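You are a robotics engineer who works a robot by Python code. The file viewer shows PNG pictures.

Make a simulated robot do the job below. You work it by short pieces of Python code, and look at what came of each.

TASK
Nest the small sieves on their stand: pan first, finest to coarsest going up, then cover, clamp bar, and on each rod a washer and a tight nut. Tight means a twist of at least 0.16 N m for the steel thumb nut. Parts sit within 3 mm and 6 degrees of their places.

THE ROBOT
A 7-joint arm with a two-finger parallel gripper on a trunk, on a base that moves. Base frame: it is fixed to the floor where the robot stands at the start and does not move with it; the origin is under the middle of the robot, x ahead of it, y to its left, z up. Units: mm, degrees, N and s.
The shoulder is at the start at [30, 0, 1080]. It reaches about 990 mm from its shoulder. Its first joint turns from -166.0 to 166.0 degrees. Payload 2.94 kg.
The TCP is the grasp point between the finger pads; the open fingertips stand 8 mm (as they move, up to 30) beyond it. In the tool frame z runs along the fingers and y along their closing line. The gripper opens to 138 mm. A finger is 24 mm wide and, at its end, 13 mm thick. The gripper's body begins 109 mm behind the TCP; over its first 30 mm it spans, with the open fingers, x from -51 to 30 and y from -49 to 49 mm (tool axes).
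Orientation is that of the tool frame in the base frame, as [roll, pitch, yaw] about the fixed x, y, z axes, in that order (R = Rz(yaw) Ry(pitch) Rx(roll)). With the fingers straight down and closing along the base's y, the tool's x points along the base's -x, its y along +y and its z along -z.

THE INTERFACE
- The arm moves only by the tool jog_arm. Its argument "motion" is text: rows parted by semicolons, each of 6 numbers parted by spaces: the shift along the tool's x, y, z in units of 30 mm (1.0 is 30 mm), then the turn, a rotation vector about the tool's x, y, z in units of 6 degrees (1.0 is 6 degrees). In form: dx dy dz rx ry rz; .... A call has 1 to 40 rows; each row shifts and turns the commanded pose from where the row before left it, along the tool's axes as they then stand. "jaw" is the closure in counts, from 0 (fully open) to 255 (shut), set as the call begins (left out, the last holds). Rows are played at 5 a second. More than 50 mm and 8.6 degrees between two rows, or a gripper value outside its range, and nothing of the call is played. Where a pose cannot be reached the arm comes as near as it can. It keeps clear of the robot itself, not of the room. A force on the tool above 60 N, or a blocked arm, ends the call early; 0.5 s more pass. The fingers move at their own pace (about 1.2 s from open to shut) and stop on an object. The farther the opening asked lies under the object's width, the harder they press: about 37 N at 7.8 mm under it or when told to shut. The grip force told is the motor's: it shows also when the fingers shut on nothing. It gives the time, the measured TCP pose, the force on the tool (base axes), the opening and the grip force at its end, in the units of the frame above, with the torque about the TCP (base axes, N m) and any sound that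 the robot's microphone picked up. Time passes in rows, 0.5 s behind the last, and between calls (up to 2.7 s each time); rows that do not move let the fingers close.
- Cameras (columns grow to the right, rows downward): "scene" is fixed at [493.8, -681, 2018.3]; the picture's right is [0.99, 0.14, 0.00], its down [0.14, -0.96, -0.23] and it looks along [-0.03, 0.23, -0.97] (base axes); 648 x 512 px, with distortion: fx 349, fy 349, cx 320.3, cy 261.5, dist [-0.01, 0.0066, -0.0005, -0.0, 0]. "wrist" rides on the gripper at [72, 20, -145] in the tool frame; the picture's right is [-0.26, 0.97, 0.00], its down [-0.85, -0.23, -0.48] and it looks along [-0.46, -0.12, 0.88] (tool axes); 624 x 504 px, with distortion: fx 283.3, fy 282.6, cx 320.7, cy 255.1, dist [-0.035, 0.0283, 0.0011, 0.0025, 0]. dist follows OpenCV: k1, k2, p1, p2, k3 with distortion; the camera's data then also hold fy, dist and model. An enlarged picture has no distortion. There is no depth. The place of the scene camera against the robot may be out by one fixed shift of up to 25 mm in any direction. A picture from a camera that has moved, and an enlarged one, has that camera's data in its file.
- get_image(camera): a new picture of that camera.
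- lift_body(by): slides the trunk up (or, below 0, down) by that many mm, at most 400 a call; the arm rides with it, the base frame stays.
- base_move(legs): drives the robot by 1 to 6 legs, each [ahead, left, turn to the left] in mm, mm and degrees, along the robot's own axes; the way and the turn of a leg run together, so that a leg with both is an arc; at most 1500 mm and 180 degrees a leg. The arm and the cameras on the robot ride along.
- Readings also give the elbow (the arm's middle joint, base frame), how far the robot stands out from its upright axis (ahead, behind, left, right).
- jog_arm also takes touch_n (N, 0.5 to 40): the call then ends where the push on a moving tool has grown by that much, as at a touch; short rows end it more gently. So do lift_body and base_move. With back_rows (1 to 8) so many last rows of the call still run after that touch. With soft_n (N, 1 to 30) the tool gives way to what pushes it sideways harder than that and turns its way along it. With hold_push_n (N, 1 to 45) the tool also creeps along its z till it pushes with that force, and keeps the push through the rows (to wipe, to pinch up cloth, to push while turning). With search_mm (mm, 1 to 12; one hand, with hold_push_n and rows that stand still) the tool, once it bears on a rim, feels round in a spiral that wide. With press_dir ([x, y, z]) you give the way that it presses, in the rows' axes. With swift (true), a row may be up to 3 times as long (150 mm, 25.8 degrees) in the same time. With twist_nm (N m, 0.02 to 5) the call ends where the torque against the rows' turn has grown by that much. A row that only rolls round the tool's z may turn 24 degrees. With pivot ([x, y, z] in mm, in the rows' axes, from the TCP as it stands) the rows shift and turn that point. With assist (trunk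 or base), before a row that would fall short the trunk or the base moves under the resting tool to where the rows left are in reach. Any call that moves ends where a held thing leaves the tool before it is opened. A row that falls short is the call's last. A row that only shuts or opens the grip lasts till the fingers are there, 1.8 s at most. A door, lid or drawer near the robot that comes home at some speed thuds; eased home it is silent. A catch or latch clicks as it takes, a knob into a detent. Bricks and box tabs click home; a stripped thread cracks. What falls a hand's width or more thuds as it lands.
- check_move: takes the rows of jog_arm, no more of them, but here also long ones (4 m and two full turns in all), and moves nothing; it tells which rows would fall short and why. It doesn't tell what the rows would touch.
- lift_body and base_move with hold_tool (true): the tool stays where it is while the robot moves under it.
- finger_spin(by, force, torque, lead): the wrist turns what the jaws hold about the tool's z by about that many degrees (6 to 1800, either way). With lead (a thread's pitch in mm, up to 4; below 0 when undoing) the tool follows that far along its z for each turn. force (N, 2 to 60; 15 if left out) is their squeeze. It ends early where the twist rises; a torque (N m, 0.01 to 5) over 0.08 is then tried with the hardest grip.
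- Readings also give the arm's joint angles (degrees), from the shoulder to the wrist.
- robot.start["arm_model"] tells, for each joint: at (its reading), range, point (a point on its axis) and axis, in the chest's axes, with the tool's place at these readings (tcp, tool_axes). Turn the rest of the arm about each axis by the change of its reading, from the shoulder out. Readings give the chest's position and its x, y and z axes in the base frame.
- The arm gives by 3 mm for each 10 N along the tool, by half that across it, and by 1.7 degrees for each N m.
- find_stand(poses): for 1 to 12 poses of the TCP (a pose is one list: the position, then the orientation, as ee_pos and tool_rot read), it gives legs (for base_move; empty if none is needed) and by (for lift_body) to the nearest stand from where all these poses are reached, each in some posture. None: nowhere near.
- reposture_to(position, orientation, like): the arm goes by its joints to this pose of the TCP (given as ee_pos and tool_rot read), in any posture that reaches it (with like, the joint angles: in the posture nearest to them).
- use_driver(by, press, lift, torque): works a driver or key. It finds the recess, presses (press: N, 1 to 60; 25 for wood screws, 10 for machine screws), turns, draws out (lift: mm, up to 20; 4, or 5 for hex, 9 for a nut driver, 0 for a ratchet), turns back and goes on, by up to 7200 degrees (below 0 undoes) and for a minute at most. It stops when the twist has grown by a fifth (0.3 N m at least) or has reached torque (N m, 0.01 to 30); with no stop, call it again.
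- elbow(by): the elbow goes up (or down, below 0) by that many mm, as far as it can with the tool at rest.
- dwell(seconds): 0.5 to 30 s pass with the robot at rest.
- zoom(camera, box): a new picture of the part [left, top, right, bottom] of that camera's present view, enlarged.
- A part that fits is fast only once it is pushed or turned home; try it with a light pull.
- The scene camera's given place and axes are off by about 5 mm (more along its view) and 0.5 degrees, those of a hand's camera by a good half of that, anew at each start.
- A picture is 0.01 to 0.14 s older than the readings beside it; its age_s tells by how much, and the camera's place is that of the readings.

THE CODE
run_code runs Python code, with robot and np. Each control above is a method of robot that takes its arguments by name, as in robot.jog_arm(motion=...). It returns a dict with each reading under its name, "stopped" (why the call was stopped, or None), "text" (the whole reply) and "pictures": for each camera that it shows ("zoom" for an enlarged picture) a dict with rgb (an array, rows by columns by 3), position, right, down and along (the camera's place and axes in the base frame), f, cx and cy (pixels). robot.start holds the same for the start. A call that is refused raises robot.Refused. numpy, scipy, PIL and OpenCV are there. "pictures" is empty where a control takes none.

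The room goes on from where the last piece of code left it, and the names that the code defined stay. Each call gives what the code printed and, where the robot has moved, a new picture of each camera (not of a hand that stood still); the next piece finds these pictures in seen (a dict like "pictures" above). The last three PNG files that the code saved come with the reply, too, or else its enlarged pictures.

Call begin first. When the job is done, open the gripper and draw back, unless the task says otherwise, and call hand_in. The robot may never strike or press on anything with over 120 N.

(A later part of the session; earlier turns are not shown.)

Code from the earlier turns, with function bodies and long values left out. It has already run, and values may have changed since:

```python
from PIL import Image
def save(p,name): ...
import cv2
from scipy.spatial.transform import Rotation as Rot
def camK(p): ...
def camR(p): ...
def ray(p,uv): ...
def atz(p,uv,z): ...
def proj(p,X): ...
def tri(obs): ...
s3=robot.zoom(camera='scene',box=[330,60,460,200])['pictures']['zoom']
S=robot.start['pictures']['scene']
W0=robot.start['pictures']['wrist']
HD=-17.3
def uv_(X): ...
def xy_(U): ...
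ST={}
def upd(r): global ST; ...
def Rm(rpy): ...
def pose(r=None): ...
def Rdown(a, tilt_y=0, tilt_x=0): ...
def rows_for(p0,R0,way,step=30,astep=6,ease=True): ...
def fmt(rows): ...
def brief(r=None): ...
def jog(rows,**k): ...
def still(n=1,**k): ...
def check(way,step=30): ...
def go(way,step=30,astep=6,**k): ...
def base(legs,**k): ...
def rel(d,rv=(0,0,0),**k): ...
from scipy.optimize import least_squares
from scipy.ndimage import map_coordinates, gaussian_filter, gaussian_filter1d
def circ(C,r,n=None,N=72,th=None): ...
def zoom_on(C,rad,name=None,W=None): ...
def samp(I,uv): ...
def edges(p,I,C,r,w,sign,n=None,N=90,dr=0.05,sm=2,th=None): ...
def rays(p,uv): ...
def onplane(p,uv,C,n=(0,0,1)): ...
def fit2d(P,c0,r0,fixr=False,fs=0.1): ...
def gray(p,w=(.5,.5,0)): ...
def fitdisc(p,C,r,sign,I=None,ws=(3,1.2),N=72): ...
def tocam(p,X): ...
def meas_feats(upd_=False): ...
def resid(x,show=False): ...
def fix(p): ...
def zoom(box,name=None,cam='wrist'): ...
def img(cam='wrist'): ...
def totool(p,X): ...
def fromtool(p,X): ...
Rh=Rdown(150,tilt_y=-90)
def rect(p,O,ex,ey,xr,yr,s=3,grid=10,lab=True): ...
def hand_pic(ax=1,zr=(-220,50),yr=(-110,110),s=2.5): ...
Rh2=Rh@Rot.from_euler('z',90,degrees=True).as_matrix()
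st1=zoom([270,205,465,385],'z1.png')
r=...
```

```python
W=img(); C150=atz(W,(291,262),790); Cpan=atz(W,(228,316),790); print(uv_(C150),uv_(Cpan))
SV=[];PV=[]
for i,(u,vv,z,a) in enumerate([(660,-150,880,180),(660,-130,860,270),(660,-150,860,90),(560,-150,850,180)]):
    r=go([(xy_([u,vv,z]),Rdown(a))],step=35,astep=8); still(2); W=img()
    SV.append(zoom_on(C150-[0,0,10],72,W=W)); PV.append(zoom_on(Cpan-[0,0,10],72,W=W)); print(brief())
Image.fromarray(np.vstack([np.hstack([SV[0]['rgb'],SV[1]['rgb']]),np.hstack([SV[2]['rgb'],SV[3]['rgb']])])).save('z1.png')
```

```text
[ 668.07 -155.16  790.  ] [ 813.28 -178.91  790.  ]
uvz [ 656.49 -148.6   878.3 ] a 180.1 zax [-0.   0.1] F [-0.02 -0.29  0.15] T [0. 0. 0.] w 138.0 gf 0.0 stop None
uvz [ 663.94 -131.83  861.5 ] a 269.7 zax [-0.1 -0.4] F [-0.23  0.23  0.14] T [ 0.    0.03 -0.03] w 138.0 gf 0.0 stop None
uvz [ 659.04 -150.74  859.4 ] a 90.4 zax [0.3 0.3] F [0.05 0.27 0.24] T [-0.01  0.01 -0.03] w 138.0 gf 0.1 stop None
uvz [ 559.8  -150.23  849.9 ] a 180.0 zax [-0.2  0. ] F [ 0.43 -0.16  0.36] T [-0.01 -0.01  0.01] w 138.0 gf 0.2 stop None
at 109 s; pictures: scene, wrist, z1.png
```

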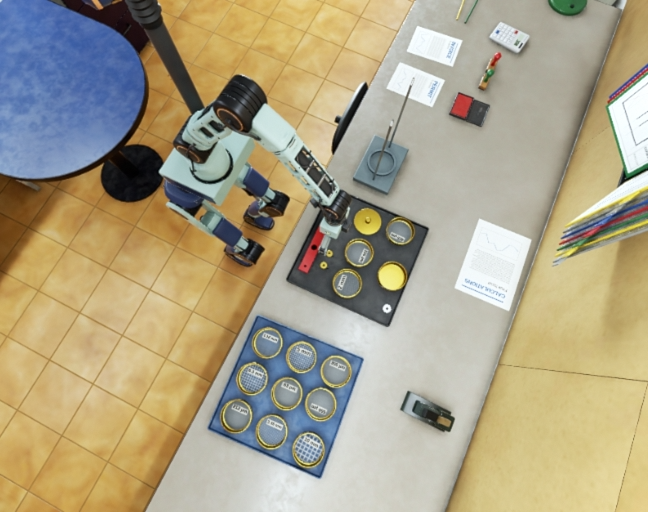

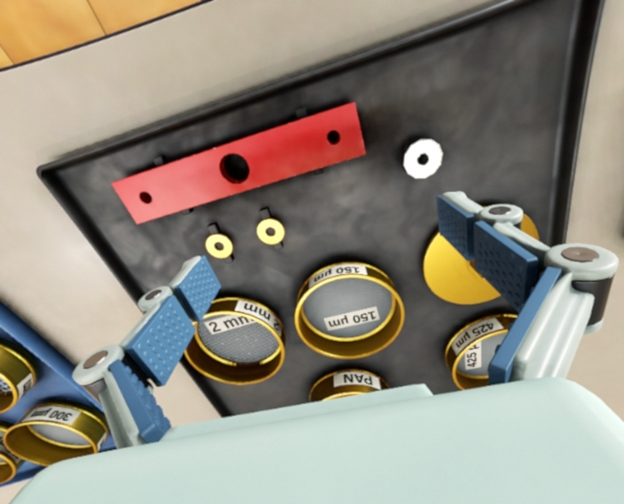

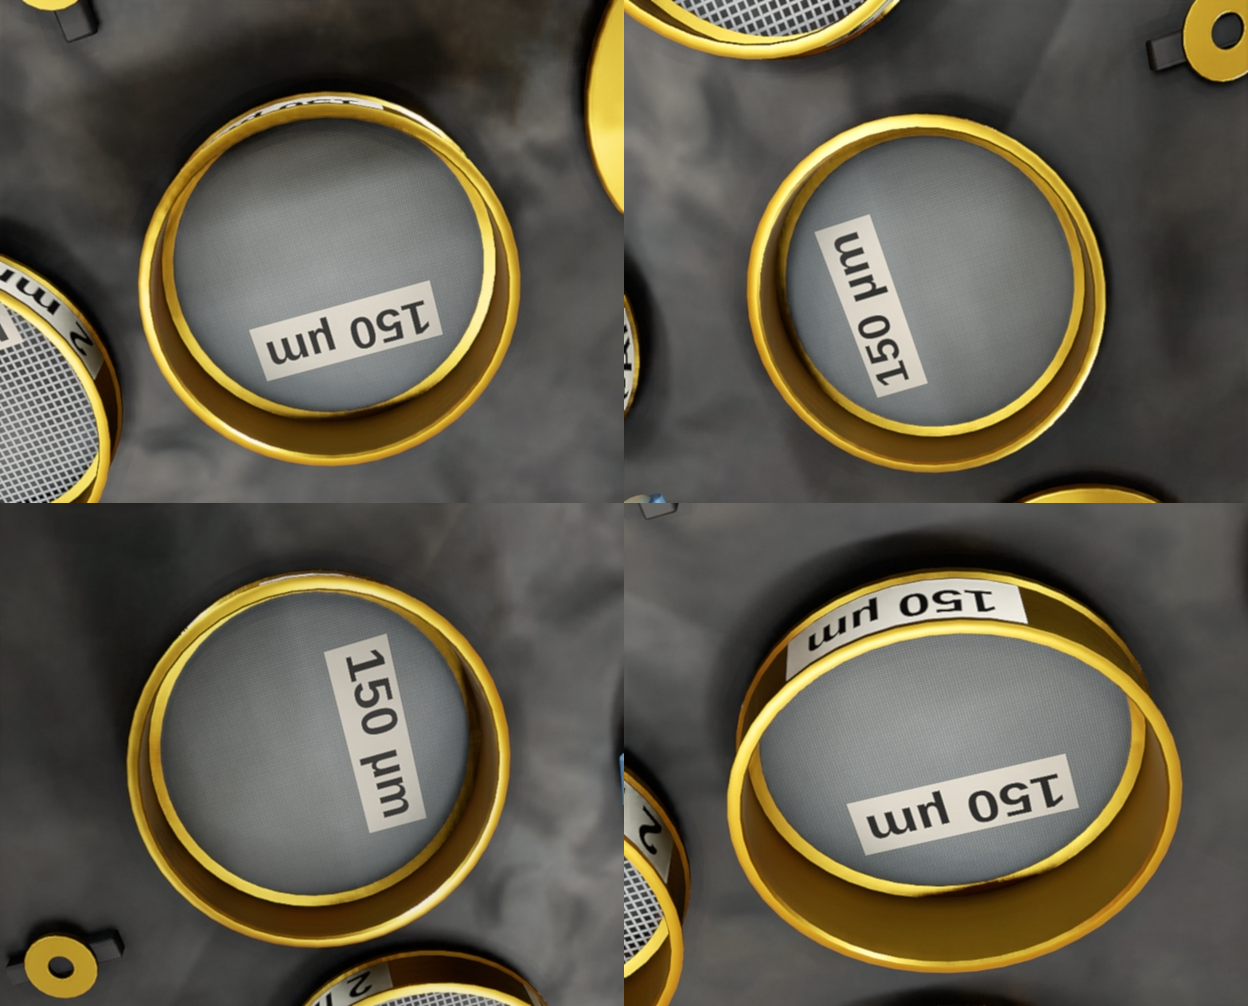

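```python
def rimimg(p):
    a=np.asarray(p['rgb'],float); return gaussian_filter(0.5*a[...,0]+0.5*a[...,1]-0.6*np.minimum(a[...,2],90)*0,1.0)
def yel(p):
    a=np.asarray(p['rgb'],float); return gaussian_filter(a[...,0]-0.5*a[...,2],1.0)
def ring_geom(p,C,n,Rc,th):
    P=circ(C,Rc,n,th=th); rad=(P-C)/Rc; nn=np.array(n)/np.linalg.norm(n); t=np.cross(nn,rad)
    d=P-p['position']; d/=np.linalg.norm(d,axis=1)[:,None]
    m=np.cross(t,d); m/=np.linalg.norm(m,axis=1)[:,None]; m*=np.sign((m*rad).sum(1))[:,None]
    return P,m,rad
def ring_edges(p,I,C,n,Rc,rho,w,N=120,gmin=1.0,thm=None):
    th=np.linspace(0,2*np.pi,N,endpoint=False)
    if thm is not None: th=th[thm(th)]
    P,m,rad=ring_geom(p,C,n,Rc,th); out=[]
    for side in (1,-1):
        ss=side*rho+np.arange(-w,w+1e-6,0.05)
        Q=P[:,None]+ss[None,:,None]*m[:,None]
        uv=proj(p,Q.reshape(-1,3)).reshape(len(th),len(ss),2)
        g=-side*gaussian_filter1d(samp(I,uv),3,axis=1,order=1); k=g.argmax(1); i=np.arange(len(th)); e=uv[i,k]
        ok=(k>1)&(k<len(ss)-2)&(g[i,k]>gmin)&(e[:,0]>3)&(e[:,0]<I.shape[1]-4)&(e[:,1]>3)&(e[:,1]<I.shape[0]-4)
        out.append((th[ok],Q[i,k][ok],np.full(ok.sum(),side)))
    return [np.concatenate(x) for x in zip(*out)]
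def ring_res(p,C,n,Rc,rho,E):
    th,Q,side=E; P,m,_=ring_geom(p,C,n,Rc,th); return ((Q-P)*m).sum(1)-side*rho
RC_,RHO=49.5,1.6
def fit_ring(p,C,n=(0,0,1),Rc=None,rho=None,free='xy',ws=(6,3,1.5,0.8),I=None,thm=None):
    Rc=RC_ if Rc is None else Rc; rho=RHO if rho is None else rho
    I=yel(p) if I is None else I; C=np.array(C,float); n=np.array(n,float)
    names='xyzabRr'; idx=[names.index(c) for c in free]
    for w in ws:
        E=ring_edges(p,I,C,n,Rc,rho,w,thm=thm)
        def unp(x):
            f=np.zeros(7); f[idx]=x; nn=n+np.array([f[3],f[4],0])/50; return C+f[:3],nn/np.linalg.norm(nn),Rc+f[5],rho+f[6]
        s=least_squares(lambda x: ring_res(p,*unp(x),E),np.zeros(len(idx)),loss='cauchy',f_scale=max(0.12,w/6))
        C,n,Rc,rho=unp(s.x)
    res=ring_res(p,C,n,Rc,rho,E)
    return dict(C=C,n=n,Rc=Rc,rho=rho,inl=int((np.abs(res)<0.25).sum()),med=float(np.median(np.abs(res))),E=E)
def draw_ring(p,f,im=None,col=(255,0,255)):
    im=np.array(p['rgb']).copy() if im is None else im
    th=np.linspace(0,2*np.pi,120,endpoint=False); P,m,_=ring_geom(p,f['C'],f['n'],f['Rc'],th)
    for sd in (1,-1):
        for q in proj(p,P+sd*f['rho']*m): cv2.circle(im,(int(round(q[0])),int(round(q[1]))),1,col,-1)
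    return im
for z in (783,787,791):
    fs=[fit_ring(p,[*C150[:2],z],free='xyRr',ws=(8,6,3,1.5,.8)) for p in SV]
    for f in fs: print(z,uv_(f['C']),'%.2f %.2f'%(f['Rc'],f['rho']),f['inl'],'%.3f'%f['med'])
Image.fromarray(np.vstack([np.hstack([draw_ring(SV[i],fs[i]) for i in (0,1)]),np.hstack([draw_ring(SV[i],fs[i]) for i in (2,3)])])).save('z1.png')
```

```text
783 [ 672.69 -151.84  783.  ] 51.07 1.62 175 0.081
783 [ 670.6  -156.63  783.  ] 44.64 1.56 91 0.205
783 [ 670.39 -151.51  783.  ] 51.05 1.43 184 0.064
783 [ 674.51 -152.45  783.  ] 51.08 1.46 211 0.109
787 [ 671.23 -151.5   787.  ] 50.22 1.59 175 0.081
787 [ 672.31 -151.3   787.  ] 50.28 1.43 215 0.079
787 [ 670.52 -150.2   787.  ] 50.13 1.41 185 0.064
787 [ 670.98 -152.05  787.  ] 50.12 1.43 213 0.112
791 [ 669.77 -151.15  791.  ] 49.37 1.56 176 0.082
791 [ 671.81 -152.25  791.  ] 49.36 1.40 215 0.077
791 [ 670.64 -148.89  791.  ] 49.20 1.38 186 0.062
791 [ 667.46 -151.65  791.  ] 49.15 1.40 213 0.107
at 109 s; pictures: z1.png
```

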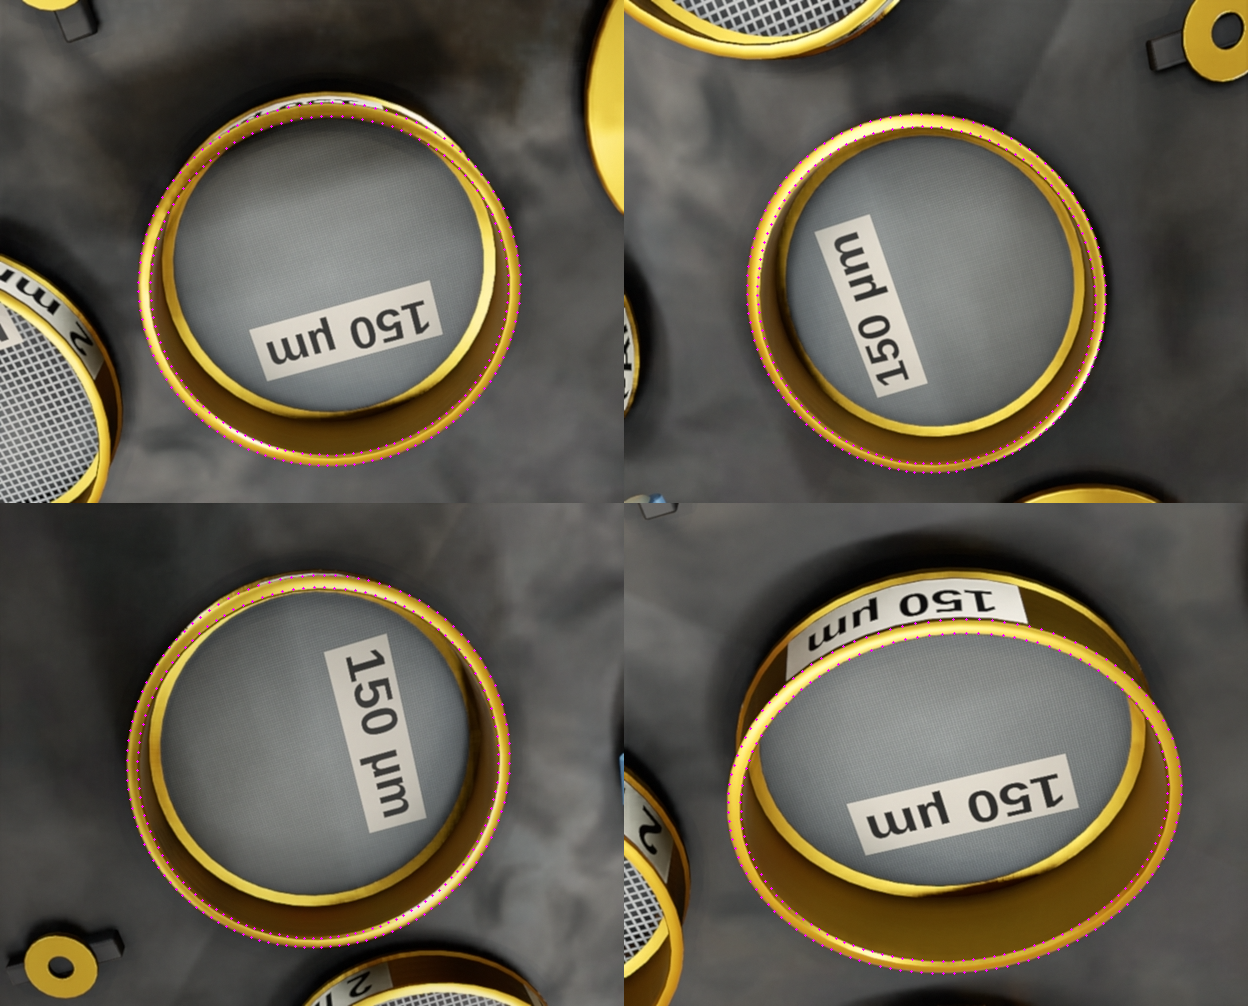

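```python
RC_,RHO=50.25,1.45
p=SV[3]; f=fit_ring(p,xy_([671,-152,786.5]),free='xyz'); print(uv_(f['C']),f['inl'])
def oncyl(p,uv,C,r,far=False):
    o,v=ray(p,uv); d=o[:2]-C[:2]; a=v[:2]@v[:2]; b=2*d@v[:2]; c=d@d-r*r; t=(-b+(1 if far else -1)*np.sqrt(b*b-4*a*c))/(2*a); return o+v*t
print('bottom outer',oncyl(p,(321,68),f['C'],51.5)[2]-f['C'][2])
print('ledge',oncyl(p,(321,394),f['C'],48.8,True)[2]-f['C'][2])
im=rect(st1,xy_([600,230,778]),xy_([0,-1,0]),xy_([-1,0,0]),(-120,120),(-90,90),s=3.5); Image.fromarray(im).save('z1.png')
Image.fromarray(np.hstack([PV[0]['rgb'],PV[1]['rgb']])).save('z2.png')
for n,a,b in [('rodA',(303,319),(399,390)),('rodB',(245,437),(231,178)),('c4',(170,435),(345,38)),('c3',(295,488),(66,217))]:
    X,e=tri([(s3,a),(st1,b)]); print(n,uv_(X),e)
```

```text
[ 671.45 -152.11  786.47] 214
bottom outer -21.08936063437227
ledge -22.069392758100662
rodA [595.38 290.68 792.36] [4.46, 4.46]
rodB [592.71 127.84 810.87] [3.18, 3.18]
c4 [525.31  86.59 838.33] [0.25, 0.25]
c3 [661.12 104.46 803.63] [0.56, 0.56]
at 109 s; pictures: z1.png, z2.png
```

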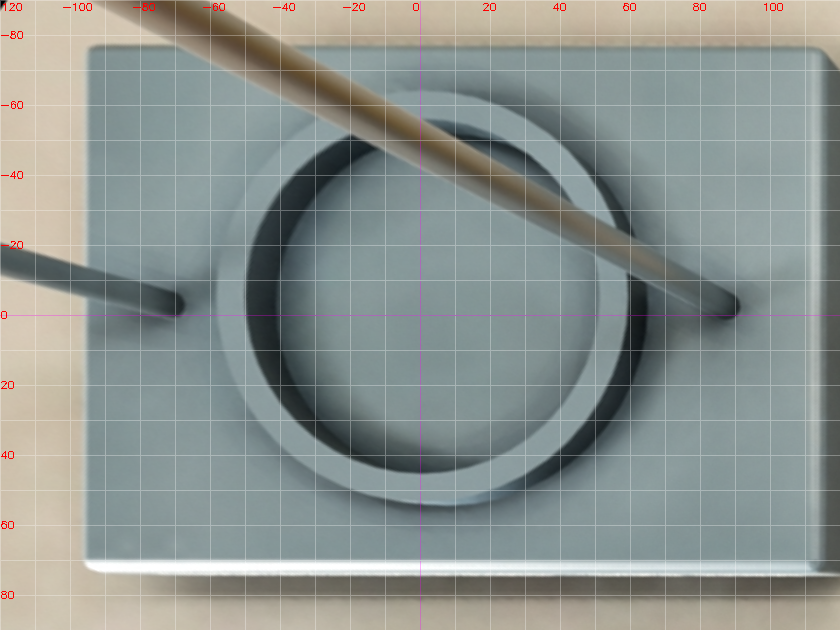

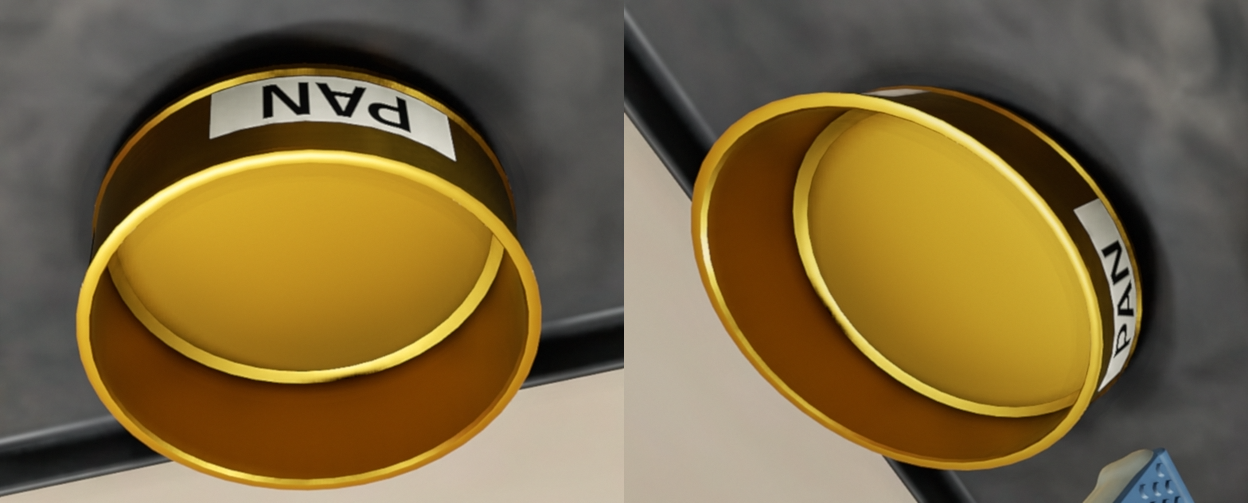

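```python
def chest(): return uv_(ST['chest position'])
def base_to(u,v,**k):
    c=chest(); h=ST['robot x, y, heading'][2]; d=xy_([u-c[0],v-c[1]]); t=np.radians(h)
    leg=[float(d[0]*np.cos(t)+d[1]*np.sin(t)),float(-d[0]*np.sin(t)+d[1]*np.cos(t)),float(HD-h)]
    r=base([leg],**k)
    if r['stopped']: print('BASE STOP',r['stopped'])
    return r
r=go([(xy_([500,-150,950]),Rdown(180))],step=35)
r=base_to(60,-20); print(chest(),brief())
STV=[]
for (u,vv,z,a) in [(480,100,950,180),(490,220,880,180)]:
    r=go([(xy_([u,vv,z]),Rdown(a))],step=30,astep=8); still(2); print(brief(),r['joint angles'],uv_(r['elbow']))
    STV.append(zoom_on(xy_([603,221,775]),105))
Image.fromarray(np.hstack([STV[0]['rgb'],STV[1]['rgb']])).save('z1.png')
```

```text
[  60.9   -16.96 1079.8 ] uvz [505.87 -36.94 950.1 ] a 180.0 zax [0.1 0. ] F [-0.21  0.35  0.5 ] T [0.02 0.01 0.  ] w 138.0 gf 0.0 stop None
uvz [479.15 102.32 951.6 ] a 180.0 zax [0.2 0. ] F [-0.09 -0.12  0.4 ] T [-0.    0.01  0.  ] w 138.0 gf 0.1 stop None [-15.4, 13.4, 1.9, 116.8, -0.7, 49.7, 17.8] [ 200.81   16.04 1419.9 ]
uvz [493.59 218.36 879.1 ] a 180.0 zax [0.2 0. ] F [ 0.23  0.22 -0.18] T [-0.01  0.01  0.02] w 138.0 gf 0.1 stop None [-26.9, 28.6, 4.2, 108.0, -3.1, 43.4, 32.9] [ 270.7    77.82 1379.7 ]
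at 117 s; pictures: scene, wrist, z1.png
```

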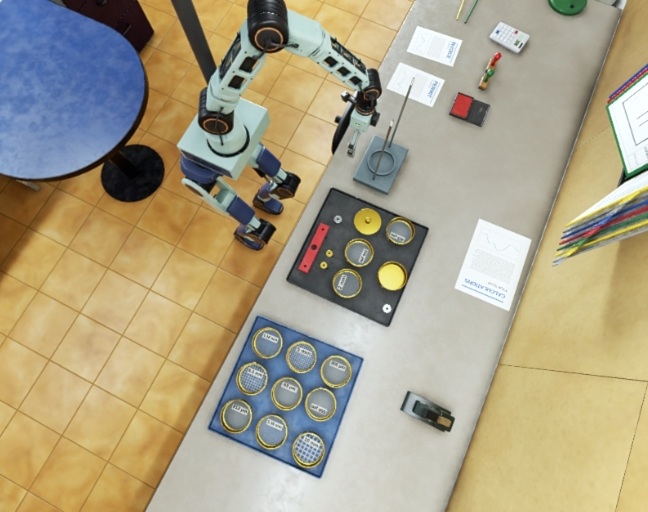

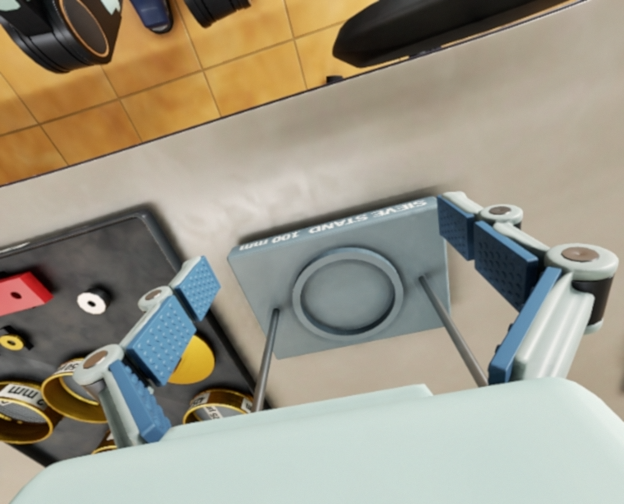

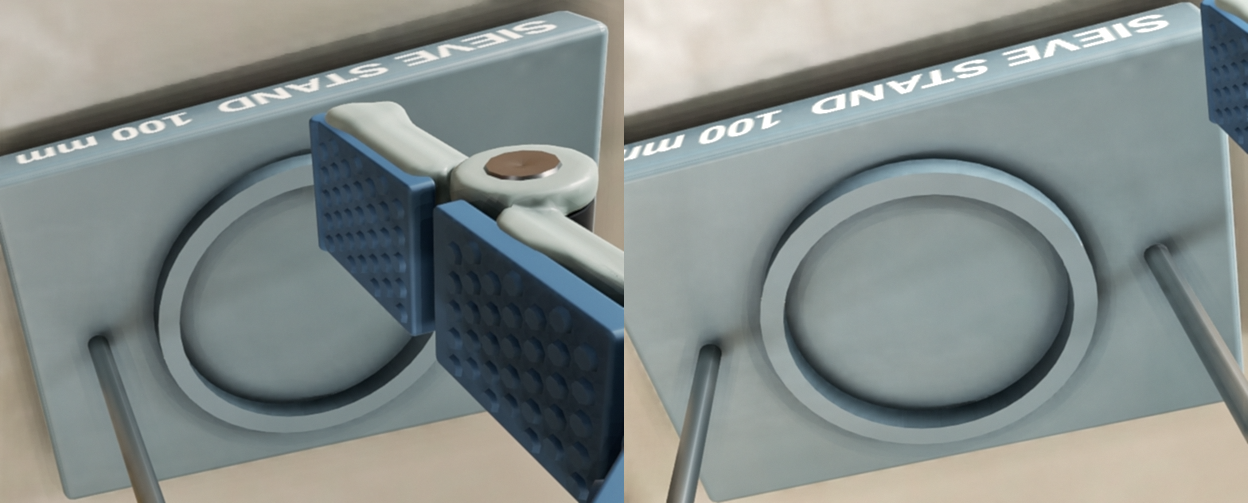

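```python
def fit_flat(p,C,radii,free='xy',ws=(4,2,1,0.6),I=None,signs=None,N=120,gmin=0.3,thm=None):
    I=gray(p,(.33,.33,.33)) if I is None else I; C=np.array(C,float); radii=np.array(radii,float); signs=signs or [0]*len(radii)
    th0=np.linspace(0,2*np.pi,N,endpoint=False)
    if thm is not None: th0=th0[thm(th0)]
    for w in ws:
        E=[edges(p,I,C,r,w,sg,th=th0,sm=3) for r,sg in zip(radii,signs)]
        E=[e[g>gmin] for e,g,t in E]
        def unp(x):
            c=C.copy(); c[:2]+=x[:2]; rr=radii.copy()
            if 'z' in free: c[2]+=x[2]
            if 'R' in free: rr=rr+x[3:]
            return c,rr
        def f(x):
            c,rr=unp(x); return np.concatenate([np.linalg.norm(onplane(p,e,c)[:,:2]-c[:2],axis=1)-r for e,r in zip(E,rr)]+[x*1e-3])
        s=least_squares(f,np.zeros(3+len(radii)),loss='cauchy',f_scale=max(.1,w/6)); res=f(s.x); C,radii=unp(s.x)
    return dict(C=C,r=radii,inl=int((np.abs(res)<.25).sum()),med=float(np.median(np.abs(res))))
def draw_circ(p,C,radii,im=None,col=(255,0,255),n=None):
    im=np.array(p['rgb']).copy() if im is None else im
    for r in radii:
        for q in proj(p,circ(C,r,n,N=90)): cv2.circle(im,(int(round(q[0])),int(round(q[1]))),1,col,-1)
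    return im
for z in (778,782,786):
    fs=[]
    for p,uv in [(st1,(325,295)),(STV[0],(305,303)),(STV[1],(306,308))]:
        c0=atz(p,uv,z); best=None
        for du in (-4,0,4):
          for dv in (-4,0,4):
            f=fit_flat(p,c0+[du,dv,0],[49.5,57.5],free='xyR',ws=(3,2,1,.6))
            if best is None or f['inl']>best['inl']: best=f
        f=best; fs.append(f); print(z,uv_(f['C']),f['r'],f['inl'],'%.3f'%f['med'])
Image.fromarray(np.hstack([draw_circ(p,f['C'],f['r']) for p,f in zip([st1,STV[1]],[fs[0],fs[2]])])).save('z1.png')
for n,a,b,c in [('rodA',(399,391),None,(532,252)),('rodB',(231,180),(98,343),(86,352))]:
    X,e=tri([(st1,a),(STV[1],c)]+([(STV[0],b)] if b else [])); print(n,uv_(X),e)
```

```text
778 [605.44 229.44 778.  ] [50.59 58.73] 211 0.053
778 [610.6  222.15 778.  ] [50.36 58.42] 174 0.049
778 [611.78 216.44 778.  ] [51.21 59.37] 241 0.050
782 [604.25 226.11 782.  ] [49.91 57.95] 211 0.054
782 [608.03 220.88 782.  ] [49.73 57.69] 174 0.048
782 [608.66 216.79 782.  ] [50.37 58.39] 241 0.050
786 [603.07 222.77 786.  ] [49.23 57.16] 212 0.055
786 [605.46 219.61 786.  ] [49.09 56.95] 174 0.049
786 [605.54 217.13 786.  ] [49.53 57.42] 241 0.049
rodA [600.63 295.96 783.57] [0.19, 0.19]
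rodB [600.63 139.93 783.45] [0.12, 0.42, 0.34]
at 117 s; pictures: z1.png
```

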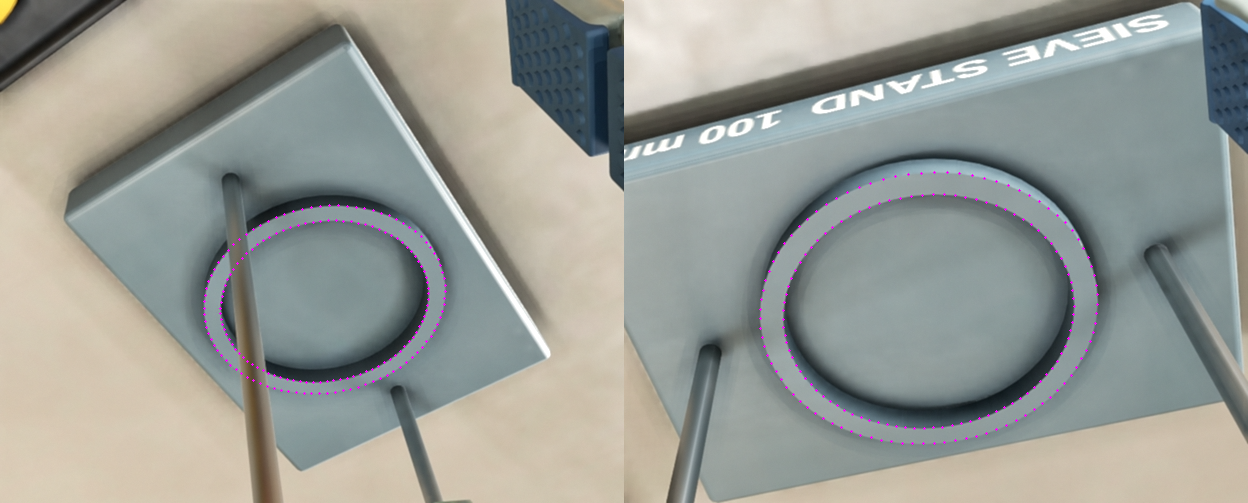

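```python
STC=xy_([601,217.8,792])
r=go([(xy_([480,100,950]),Rdown(180)),(xy_([500,-60,950]),Rdown(180))],step=30)
r=base_to(60,-170); r=base_to(95,-175); print(chest(),brief())
r=go([(xy_([620,-60,870]),Rdown(100,tilt_y=-25))],step=30); still(2); print(brief(),r['joint angles'])
W=img(); zoom_on(xy_([637,-570,770]),75,'z1.png',W=W); zoom_on(xy_([668,-268,770]),70,'z2.png',W=W)
```

```text
[  93.98 -173.61 1079.7 ] uvz [ 532.33 -216.39  950.  ] a 180.2 zax [-0.3 -0.3] F [-0.39 -0.75 -0.5 ] T [0.02 0.02 0.02] w 138.0 gf 0.0 stop None
uvz [619.41 -59.81 869.7 ] a 99.9 zax [  4.15 -23.76] F [-0.03 -0.08 -0.14] T [ 0.   -0.01  0.  ] w 138.0 gf 0.0 stop None [-42.9, 41.7, -24.7, 95.6, -10.2, 52.0, 110.4]
at 126 s; pictures: scene, wrist, z1.png, z2.png
```

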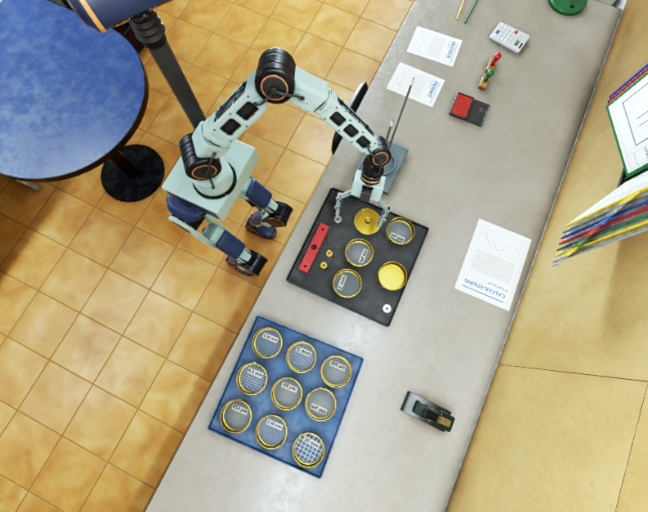

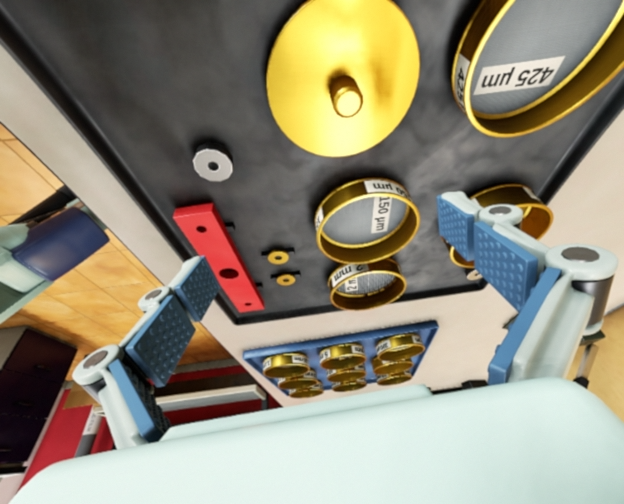

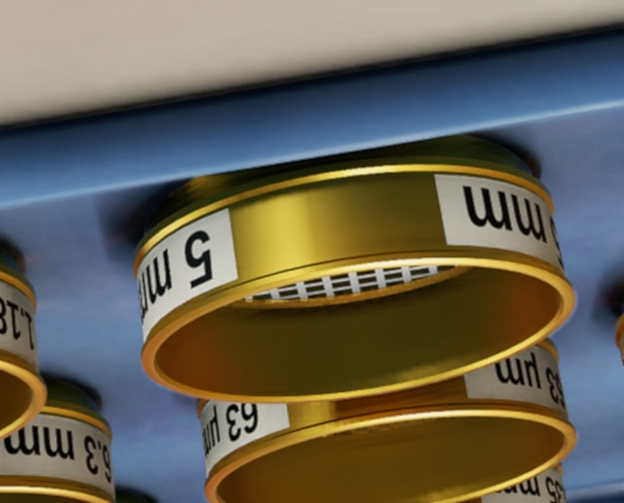

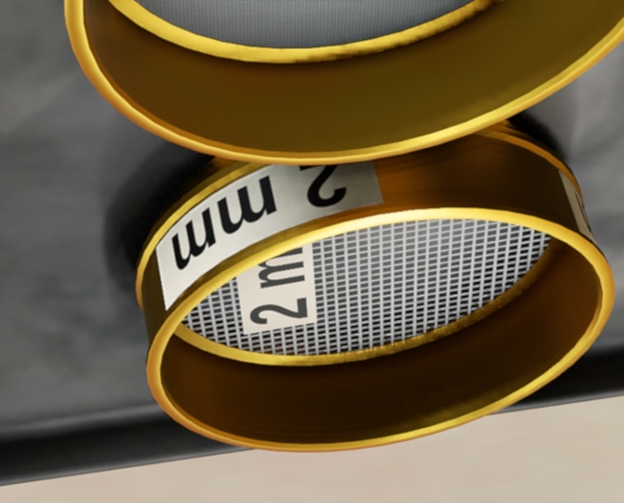

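```python
RODS=[xy_([600.6,296.]),xy_([600.6,140.])]; RODTOP=1160.
def tipz(w): return -33.5+np.sqrt(64**2-(w/2+14-35)**2)
def hand_boxes(w):
    h=w/2; t=tipz(w)
    B=[((-31,31),(-50,50),(-190,-105)),((-52,-30),(-18,18),(-172,-125)),((30,99),(4,36),(-195,-140)),((-42,42),(-42,42),(-310,-190))]
    for s_ in (1,-1):
        B.append(((-14,14),tuple(sorted((s_*h,s_*(h+23)))),(t-88,t-28)))
        B.append(((-12,12),tuple(sorted((s_*h,s_*(h+15)))),(t-28,t)))
        B.append(((-12,12),tuple(sorted((s_*min(h,30),s_*max(h+20,45)))),(-115,t-88)))
    return B
def clearance(p,R,w):
    zs=np.arange(783,RODTOP+1,4.); P=np.concatenate([np.c_[np.tile(r,(len(zs),1)),zs] for r in RODS]); T=(P-p)@R; d=1e9
    for b in hand_boxes(w):
        b=np.array(b,float); e=np.maximum(np.maximum(b[:,0]-T,T-b[:,1]),0); d=min(d,np.linalg.norm(e,axis=1).min()-4)
    return d
def forearm_clear(r=None):
    r=r or ST; p,R=pose(r); a=p-R[:,2]*272; b=np.array(r['elbow']); zs=np.arange(783,RODTOP+1,4.); P=np.concatenate([np.c_[np.tile(x,(len(zs),1)),zs] for x in RODS])
    t=np.clip((P-a)@(b-a)/((b-a)@(b-a)),0,1); return np.linalg.norm(P-a-t[:,None]*(b-a),axis=1).min()-4-42
def path_clear(way,w):
    p,R=pose(); d=1e9
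    for row in rows_for(p,R,way,step=8,astep=3,ease=False):
        p=p+R@row[:3]*30; R=R@Rot.from_rotvec(np.radians(row[3:]*6)).as_matrix(); d=min(d,clearance(p,R,w))
    return d
def sgo(way,minc=12,w=None,**k):
    w=ST['gripper_width'] if w is None else w
    c=path_clear(way,w)
    assert c>=minc,'rod clearance %.1f'%c
    t=check(way); assert t.startswith('every row'),t
    return go(way,**k)
def jaw_for(w): return int(round(np.interp(w,[0,21.4,29.9,40.4,106,138],[255,215,200,180,60,0])))
f=fit_ring(PV[0],[*atz(PV[0],(308,320),786.5)],free='xyz'); print(uv_(f['C']),f['inl']); Cpan=f['C']
sgo([(xy_([620,-120,900]),Rdown(150)),(np.r_[Cpan[:2],860],Rdown(233))],step=30,astep=8); still(2); print(brief(),ST['joint angles'])
p=zoom_on(Cpan-[0,0,5],68); f=fit_ring(p,Cpan,free='xyz'); print(uv_(f['C']),f['inl'],totool(p,f['C'])); Image.fromarray(draw_ring(p,f)).save('z1.png')
```

```text
[ 815.01 -180.89  795.49] 168
uvz [ 813.99 -181.13  861.8 ] a 233.2 zax [ 0.02 -0.14] F [ 0.02 -0.04 -0.22] T [-0.   -0.02  0.04] w 138.0 gf 0.1 stop None [5.9, 67.1, 15.1, 38.8, -14.6, 75.4, -48.9]
[ 815.16 -181.25  794.4 ] 183 [-2.68  0.02 67.18]
at 132 s; pictures: scene, wrist, z1.png
```

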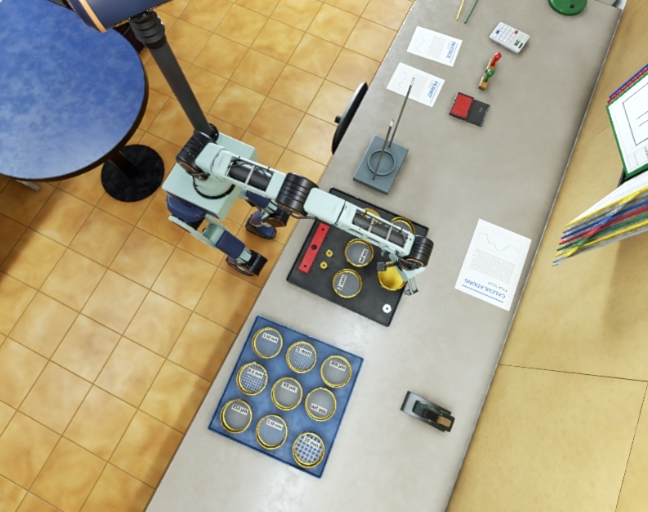

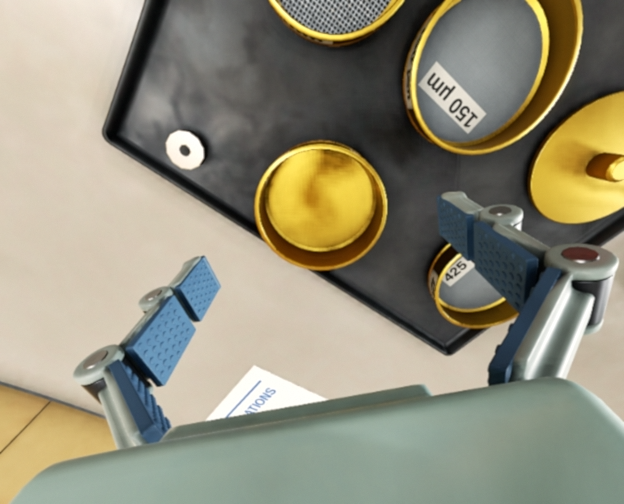

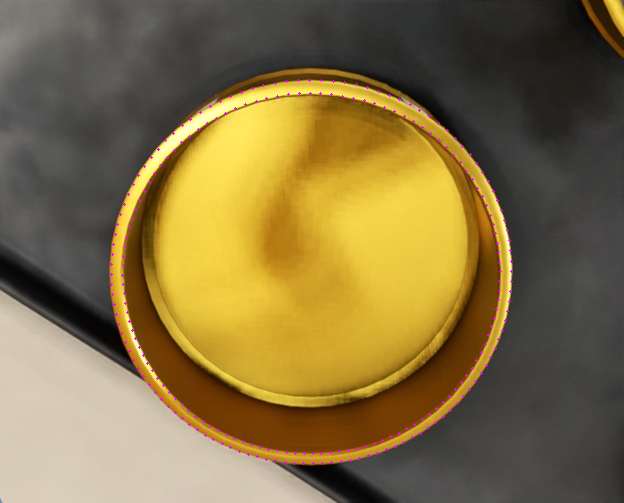

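```python
r=still(4,jaw=jaw_for(118)); w=r['gripper_width']; print(w,tipz(w))
W=img(); tp,tR=W['tool']; ims=[]
for sg in (1,-1):
    O=tp+tR[:,1]*sg*w/2
    uv=proj(W,[O+tR[:,0]*x+tR[:,2]*z for x in (-22,22) for z in (-25,35)])
    z=zoom([*uv.min(0),*uv.max(0)]); O=z['tool'][0]+z['tool'][1][:,1]*sg*w/2
    ims.append(rect(z,O,tR[:,0],tR[:,2],(-22,22),(-25,35),s=10,grid=5))
Image.fromarray(np.hstack(ims)).save('z1.png')
```

```text
116.7 18.47092937402602
at 133 s; pictures: scene, wrist, z1.png
```

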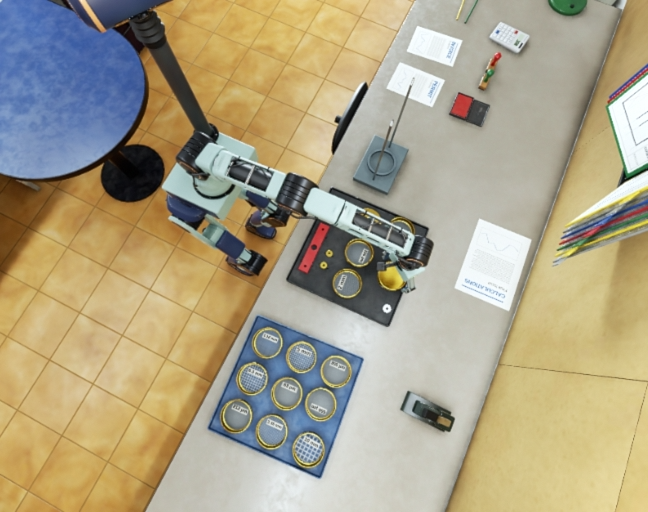

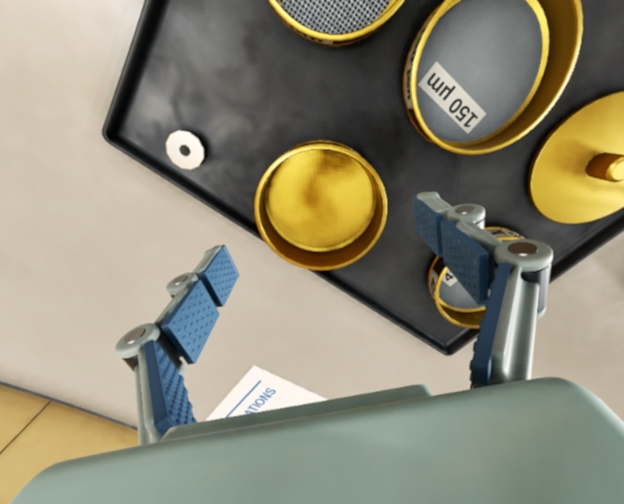

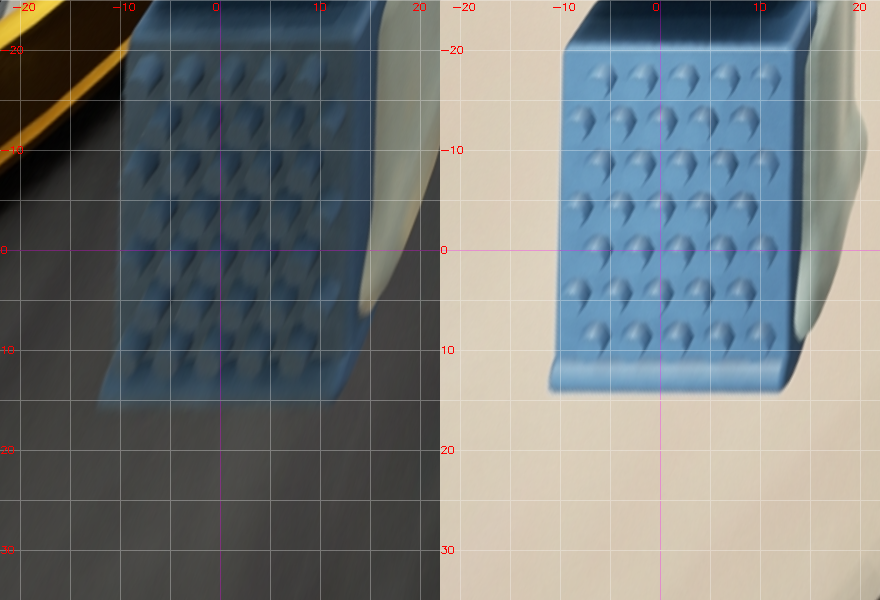

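```python
def tmove(d,n=None,step=15,extra=0,**k):
    # translation in tool axes
    d=np.array(d,float); n=n or max(1,int(np.ceil(np.linalg.norm(d)/step)))
    return jog([np.r_[d/n/30,0,0,0]]*n+[np.zeros(6)]*extra,**k)
def see_ring(C,free='xyz',rad=66,ws=(6,3,1.5,.8),n=(0,0,1),**k):
    p=zoom_on(np.array(C)-[0,0,4],rad); f=fit_ring(p,C,n=n,free=free,ws=ws,**k); f['p']=p; f['T']=totool(p,f['C']); return f
def servo_ring(C,goal,tol=0.5,it=4,**k):
    for i in range(it):
        f=see_ring(C); C=f['C']; e=f['T']-goal
        print('  ring in tool',f['T'],'inl',f['inl'],'uv',uv_(C))
        assert f['inl']>110,'poor fit'
        if np.linalg.norm(e[:2])<tol and abs(e[2])<1.5: break
        if i<it-1:
            r=tmove(e,extra=1,**k)
            assert not r['stopped'],r['stopped']
    return f
f=servo_ring(Cpan,np.array([0.4,0,32]),tol=1.0)
f=servo_ring(f['C'],np.array([0.4,0,4.0]),touch_n=6); print(brief())
Image.fromarray(draw_ring(f['p'],f)).save('z1.png')
```

```text
ring in tool [-2.69  0.04 67.24] inl 184 uv [ 815.15 -181.23  794.34]
  ring in tool [ 1.9   0.51 31.36] inl 179 uv [ 814.89 -180.54  794.29]
  ring in tool [ 0.38 -0.26 32.11] inl 180 uv [ 814.66 -179.41  794.84]
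  ring in tool [ 0.41 -0.27 32.09] inl 180 uv [ 814.65 -179.43  794.86]
  ring in tool [ 0.64 -0.46  4.69] inl 152 uv [ 815.49 -180.56  794.64]
  ring in tool [ 0.62 -0.45  3.61] inl 154 uv [ 815.93 -180.58  794.44]
uvz [ 815.4  -180.28  797.9 ] a 233.2 zax [ 0.02 -0.14] F [ 0.18 -0.57  0.3 ] T [ 0.01 -0.01  0.  ] w 116.7 gf 0.1 stop None
at 137 s; pictures: scene, wrist, z1.png
```

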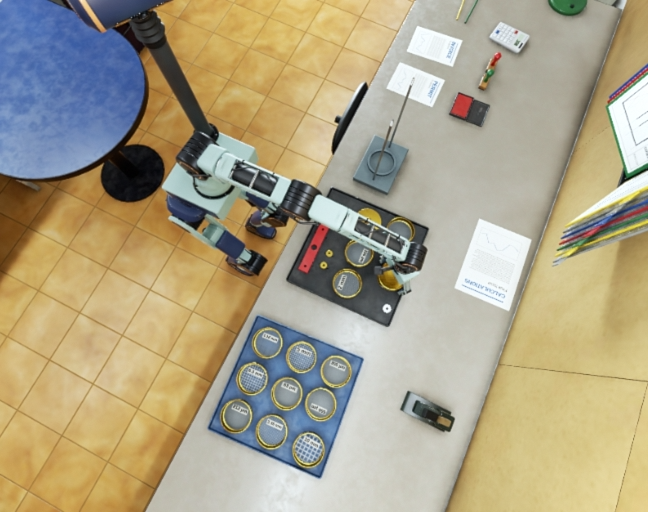

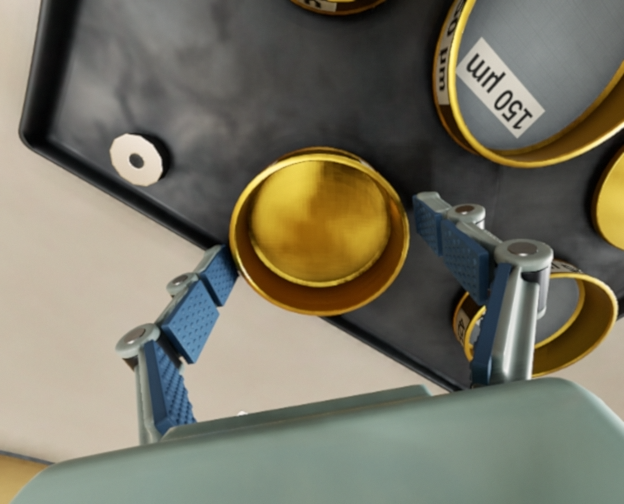

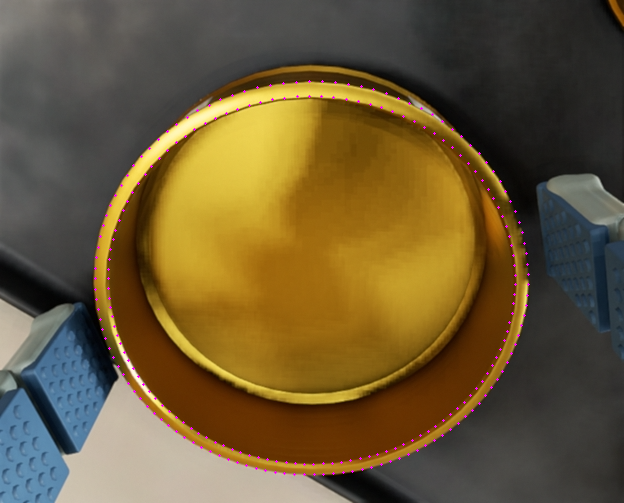

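```python
for j in (60,72,82):
    r=still(3,jaw=j); print(j,brief())
def held(T0=(0.4,0,4),free='xyzab',ws=(4,2,1.2,.7)):
    W=img(); C=fromtool(W,T0); p=zoom_on(C-[0,0,6],64,W=W); C=fromtool(p,T0)
    f=fit_ring(p,C,n=-p['tool'][1][:,2],free='xyz',ws=ws)
    g=fit_ring(p,f['C'],n=f['n'],free=free,ws=(1.5,.8,.6)); g['p']=p; g['T']=totool(p,g['C']); g['T0']=totool(p,f['C']); g['nT']=np.degrees((g['n']@p['tool'][1])[:2]); g['nW']=np.degrees(uv_(g['n'])[:2])
    print('  held T',g['T'],'(level fit',g['T0'],f['inl'],') tilt in tool',g['nT'],'world',g['nW'],'inl',g['inl']); return g
g=held()
r=tmove([0,0,-25],step=8,extra=3); print(brief()); g=held(); Image.fromarray(draw_ring(g['p'],g)).save('z1.png')
```

```text
60 uvz [ 815.3  -180.31  798.  ] a 233.2 zax [ 0.02 -0.14] F [ 0.14 -0.09  0.37] T [-0.01 -0.03  0.  ] w 106.0 gf 0.0 stop None
72 uvz [ 815.43 -180.37  798.2 ] a 233.2 zax [ 0.02 -0.14] F [ 0.17 -0.14  0.19] T [ 0.   -0.01  0.02] w 105.0 gf 20.9 stop None
82 uvz [ 815.4  -180.28  798.2 ] a 233.2 zax [ 0.02 -0.14] F [-0.15 -0.13 -0.01] T [ 0.    0.   -0.02] w 105.0 gf 36.8 stop None
  held T [ 0.68 -0.26  3.45] (level fit [ 0.64 -0.13  3.63] 164 ) tilt in tool [-0.2  -0.74] world [ 0.8  -0.05] inl 194
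uvz [ 815.45 -179.11  821.9 ] a 233.2 zax [ 0.02 -0.14] F [-0.14 -0.47 -1.73] T [-0.01  0.01  0.  ] w 105.0 gf 36.1 stop None
  held T [ 0.69 -0.26  3.51] (level fit [ 0.63 -0.11  3.73] 160 ) tilt in tool [-0.4  -0.78] world [0.9  0.03] inl 191
at 141 s; pictures: scene, wrist, z1.png
```

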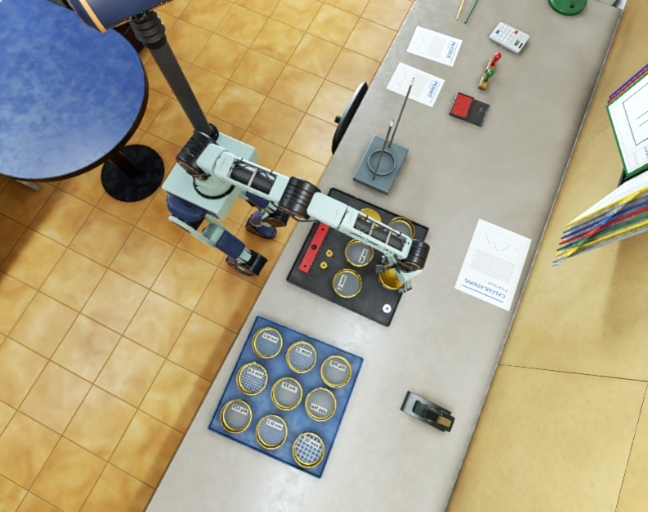

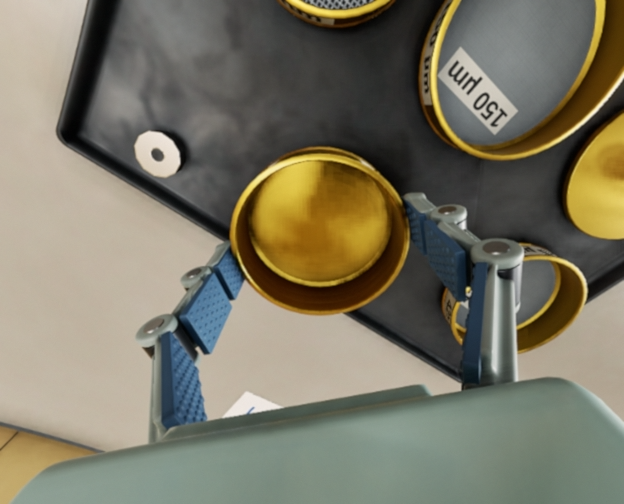

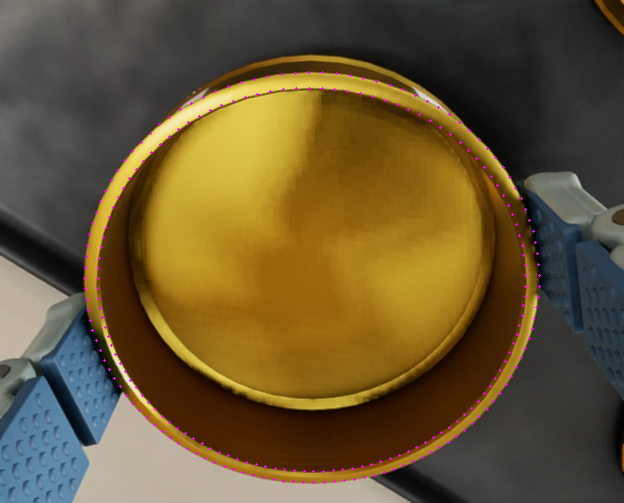

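```python
HT=g['T0'].copy()
Wtmp=dict(STV[1]); Wtmp.update({k:W0[k] for k in ('f','fy','cx','cy','dist')})
X,e=tri([(S,(334,151)),(Wtmp,(336,52))]); print('chair corner',uv_(X),e)
RA=Rdown(233)
sgo([(xy_([800,-180,920]),RA),(xy_([540,-150,950]),RA)],step=30)
base_to(70,-20); print(chest(),brief())
sgo([(xy_([475,100,950]),RA),(xy_([480,218,930]),RA)],step=30); still(2); print(brief(),ST['joint angles'],uv_(ST['elbow']),forearm_clear())
print(path_clear([(xy_([601,218,920]),RA),(xy_([601,218,820]),RA)],118))
g=held(HT)
```

```text
chair corner [375.18 268.07 644.41] [4.15, 4.15]
[  71.71  -19.04 1080.8 ] uvz [513.47   3.55 951.7 ] a 232.9 zax [-0.12 -0.16] F [ 0.29  0.09 -1.4 ] T [ 0.   -0.01  0.  ] w 105.0 gf 36.3 stop None
uvz [481.98 217.99 930.7 ] a 232.9 zax [-0.04  0.28] F [-0.11 -0.1  -1.81] T [0.02 0.01 0.01] w 105.0 gf 36.8 stop None [-9.3, 22.8, 26.9, 109.8, -13.1, 50.2, -10.0] [ 261.77   26.13 1400.6 ] 101.69316724093204
13.364136920262283
  held T [ 0.63 -0.27  3.66] (level fit [ 0.6  -0.29  3.88] 165 ) tilt in tool [-0.24 -0.07] world [ 0.12 -0.03] inl 169
at 150 s; pictures: scene, wrist, 356_zoom.png
```

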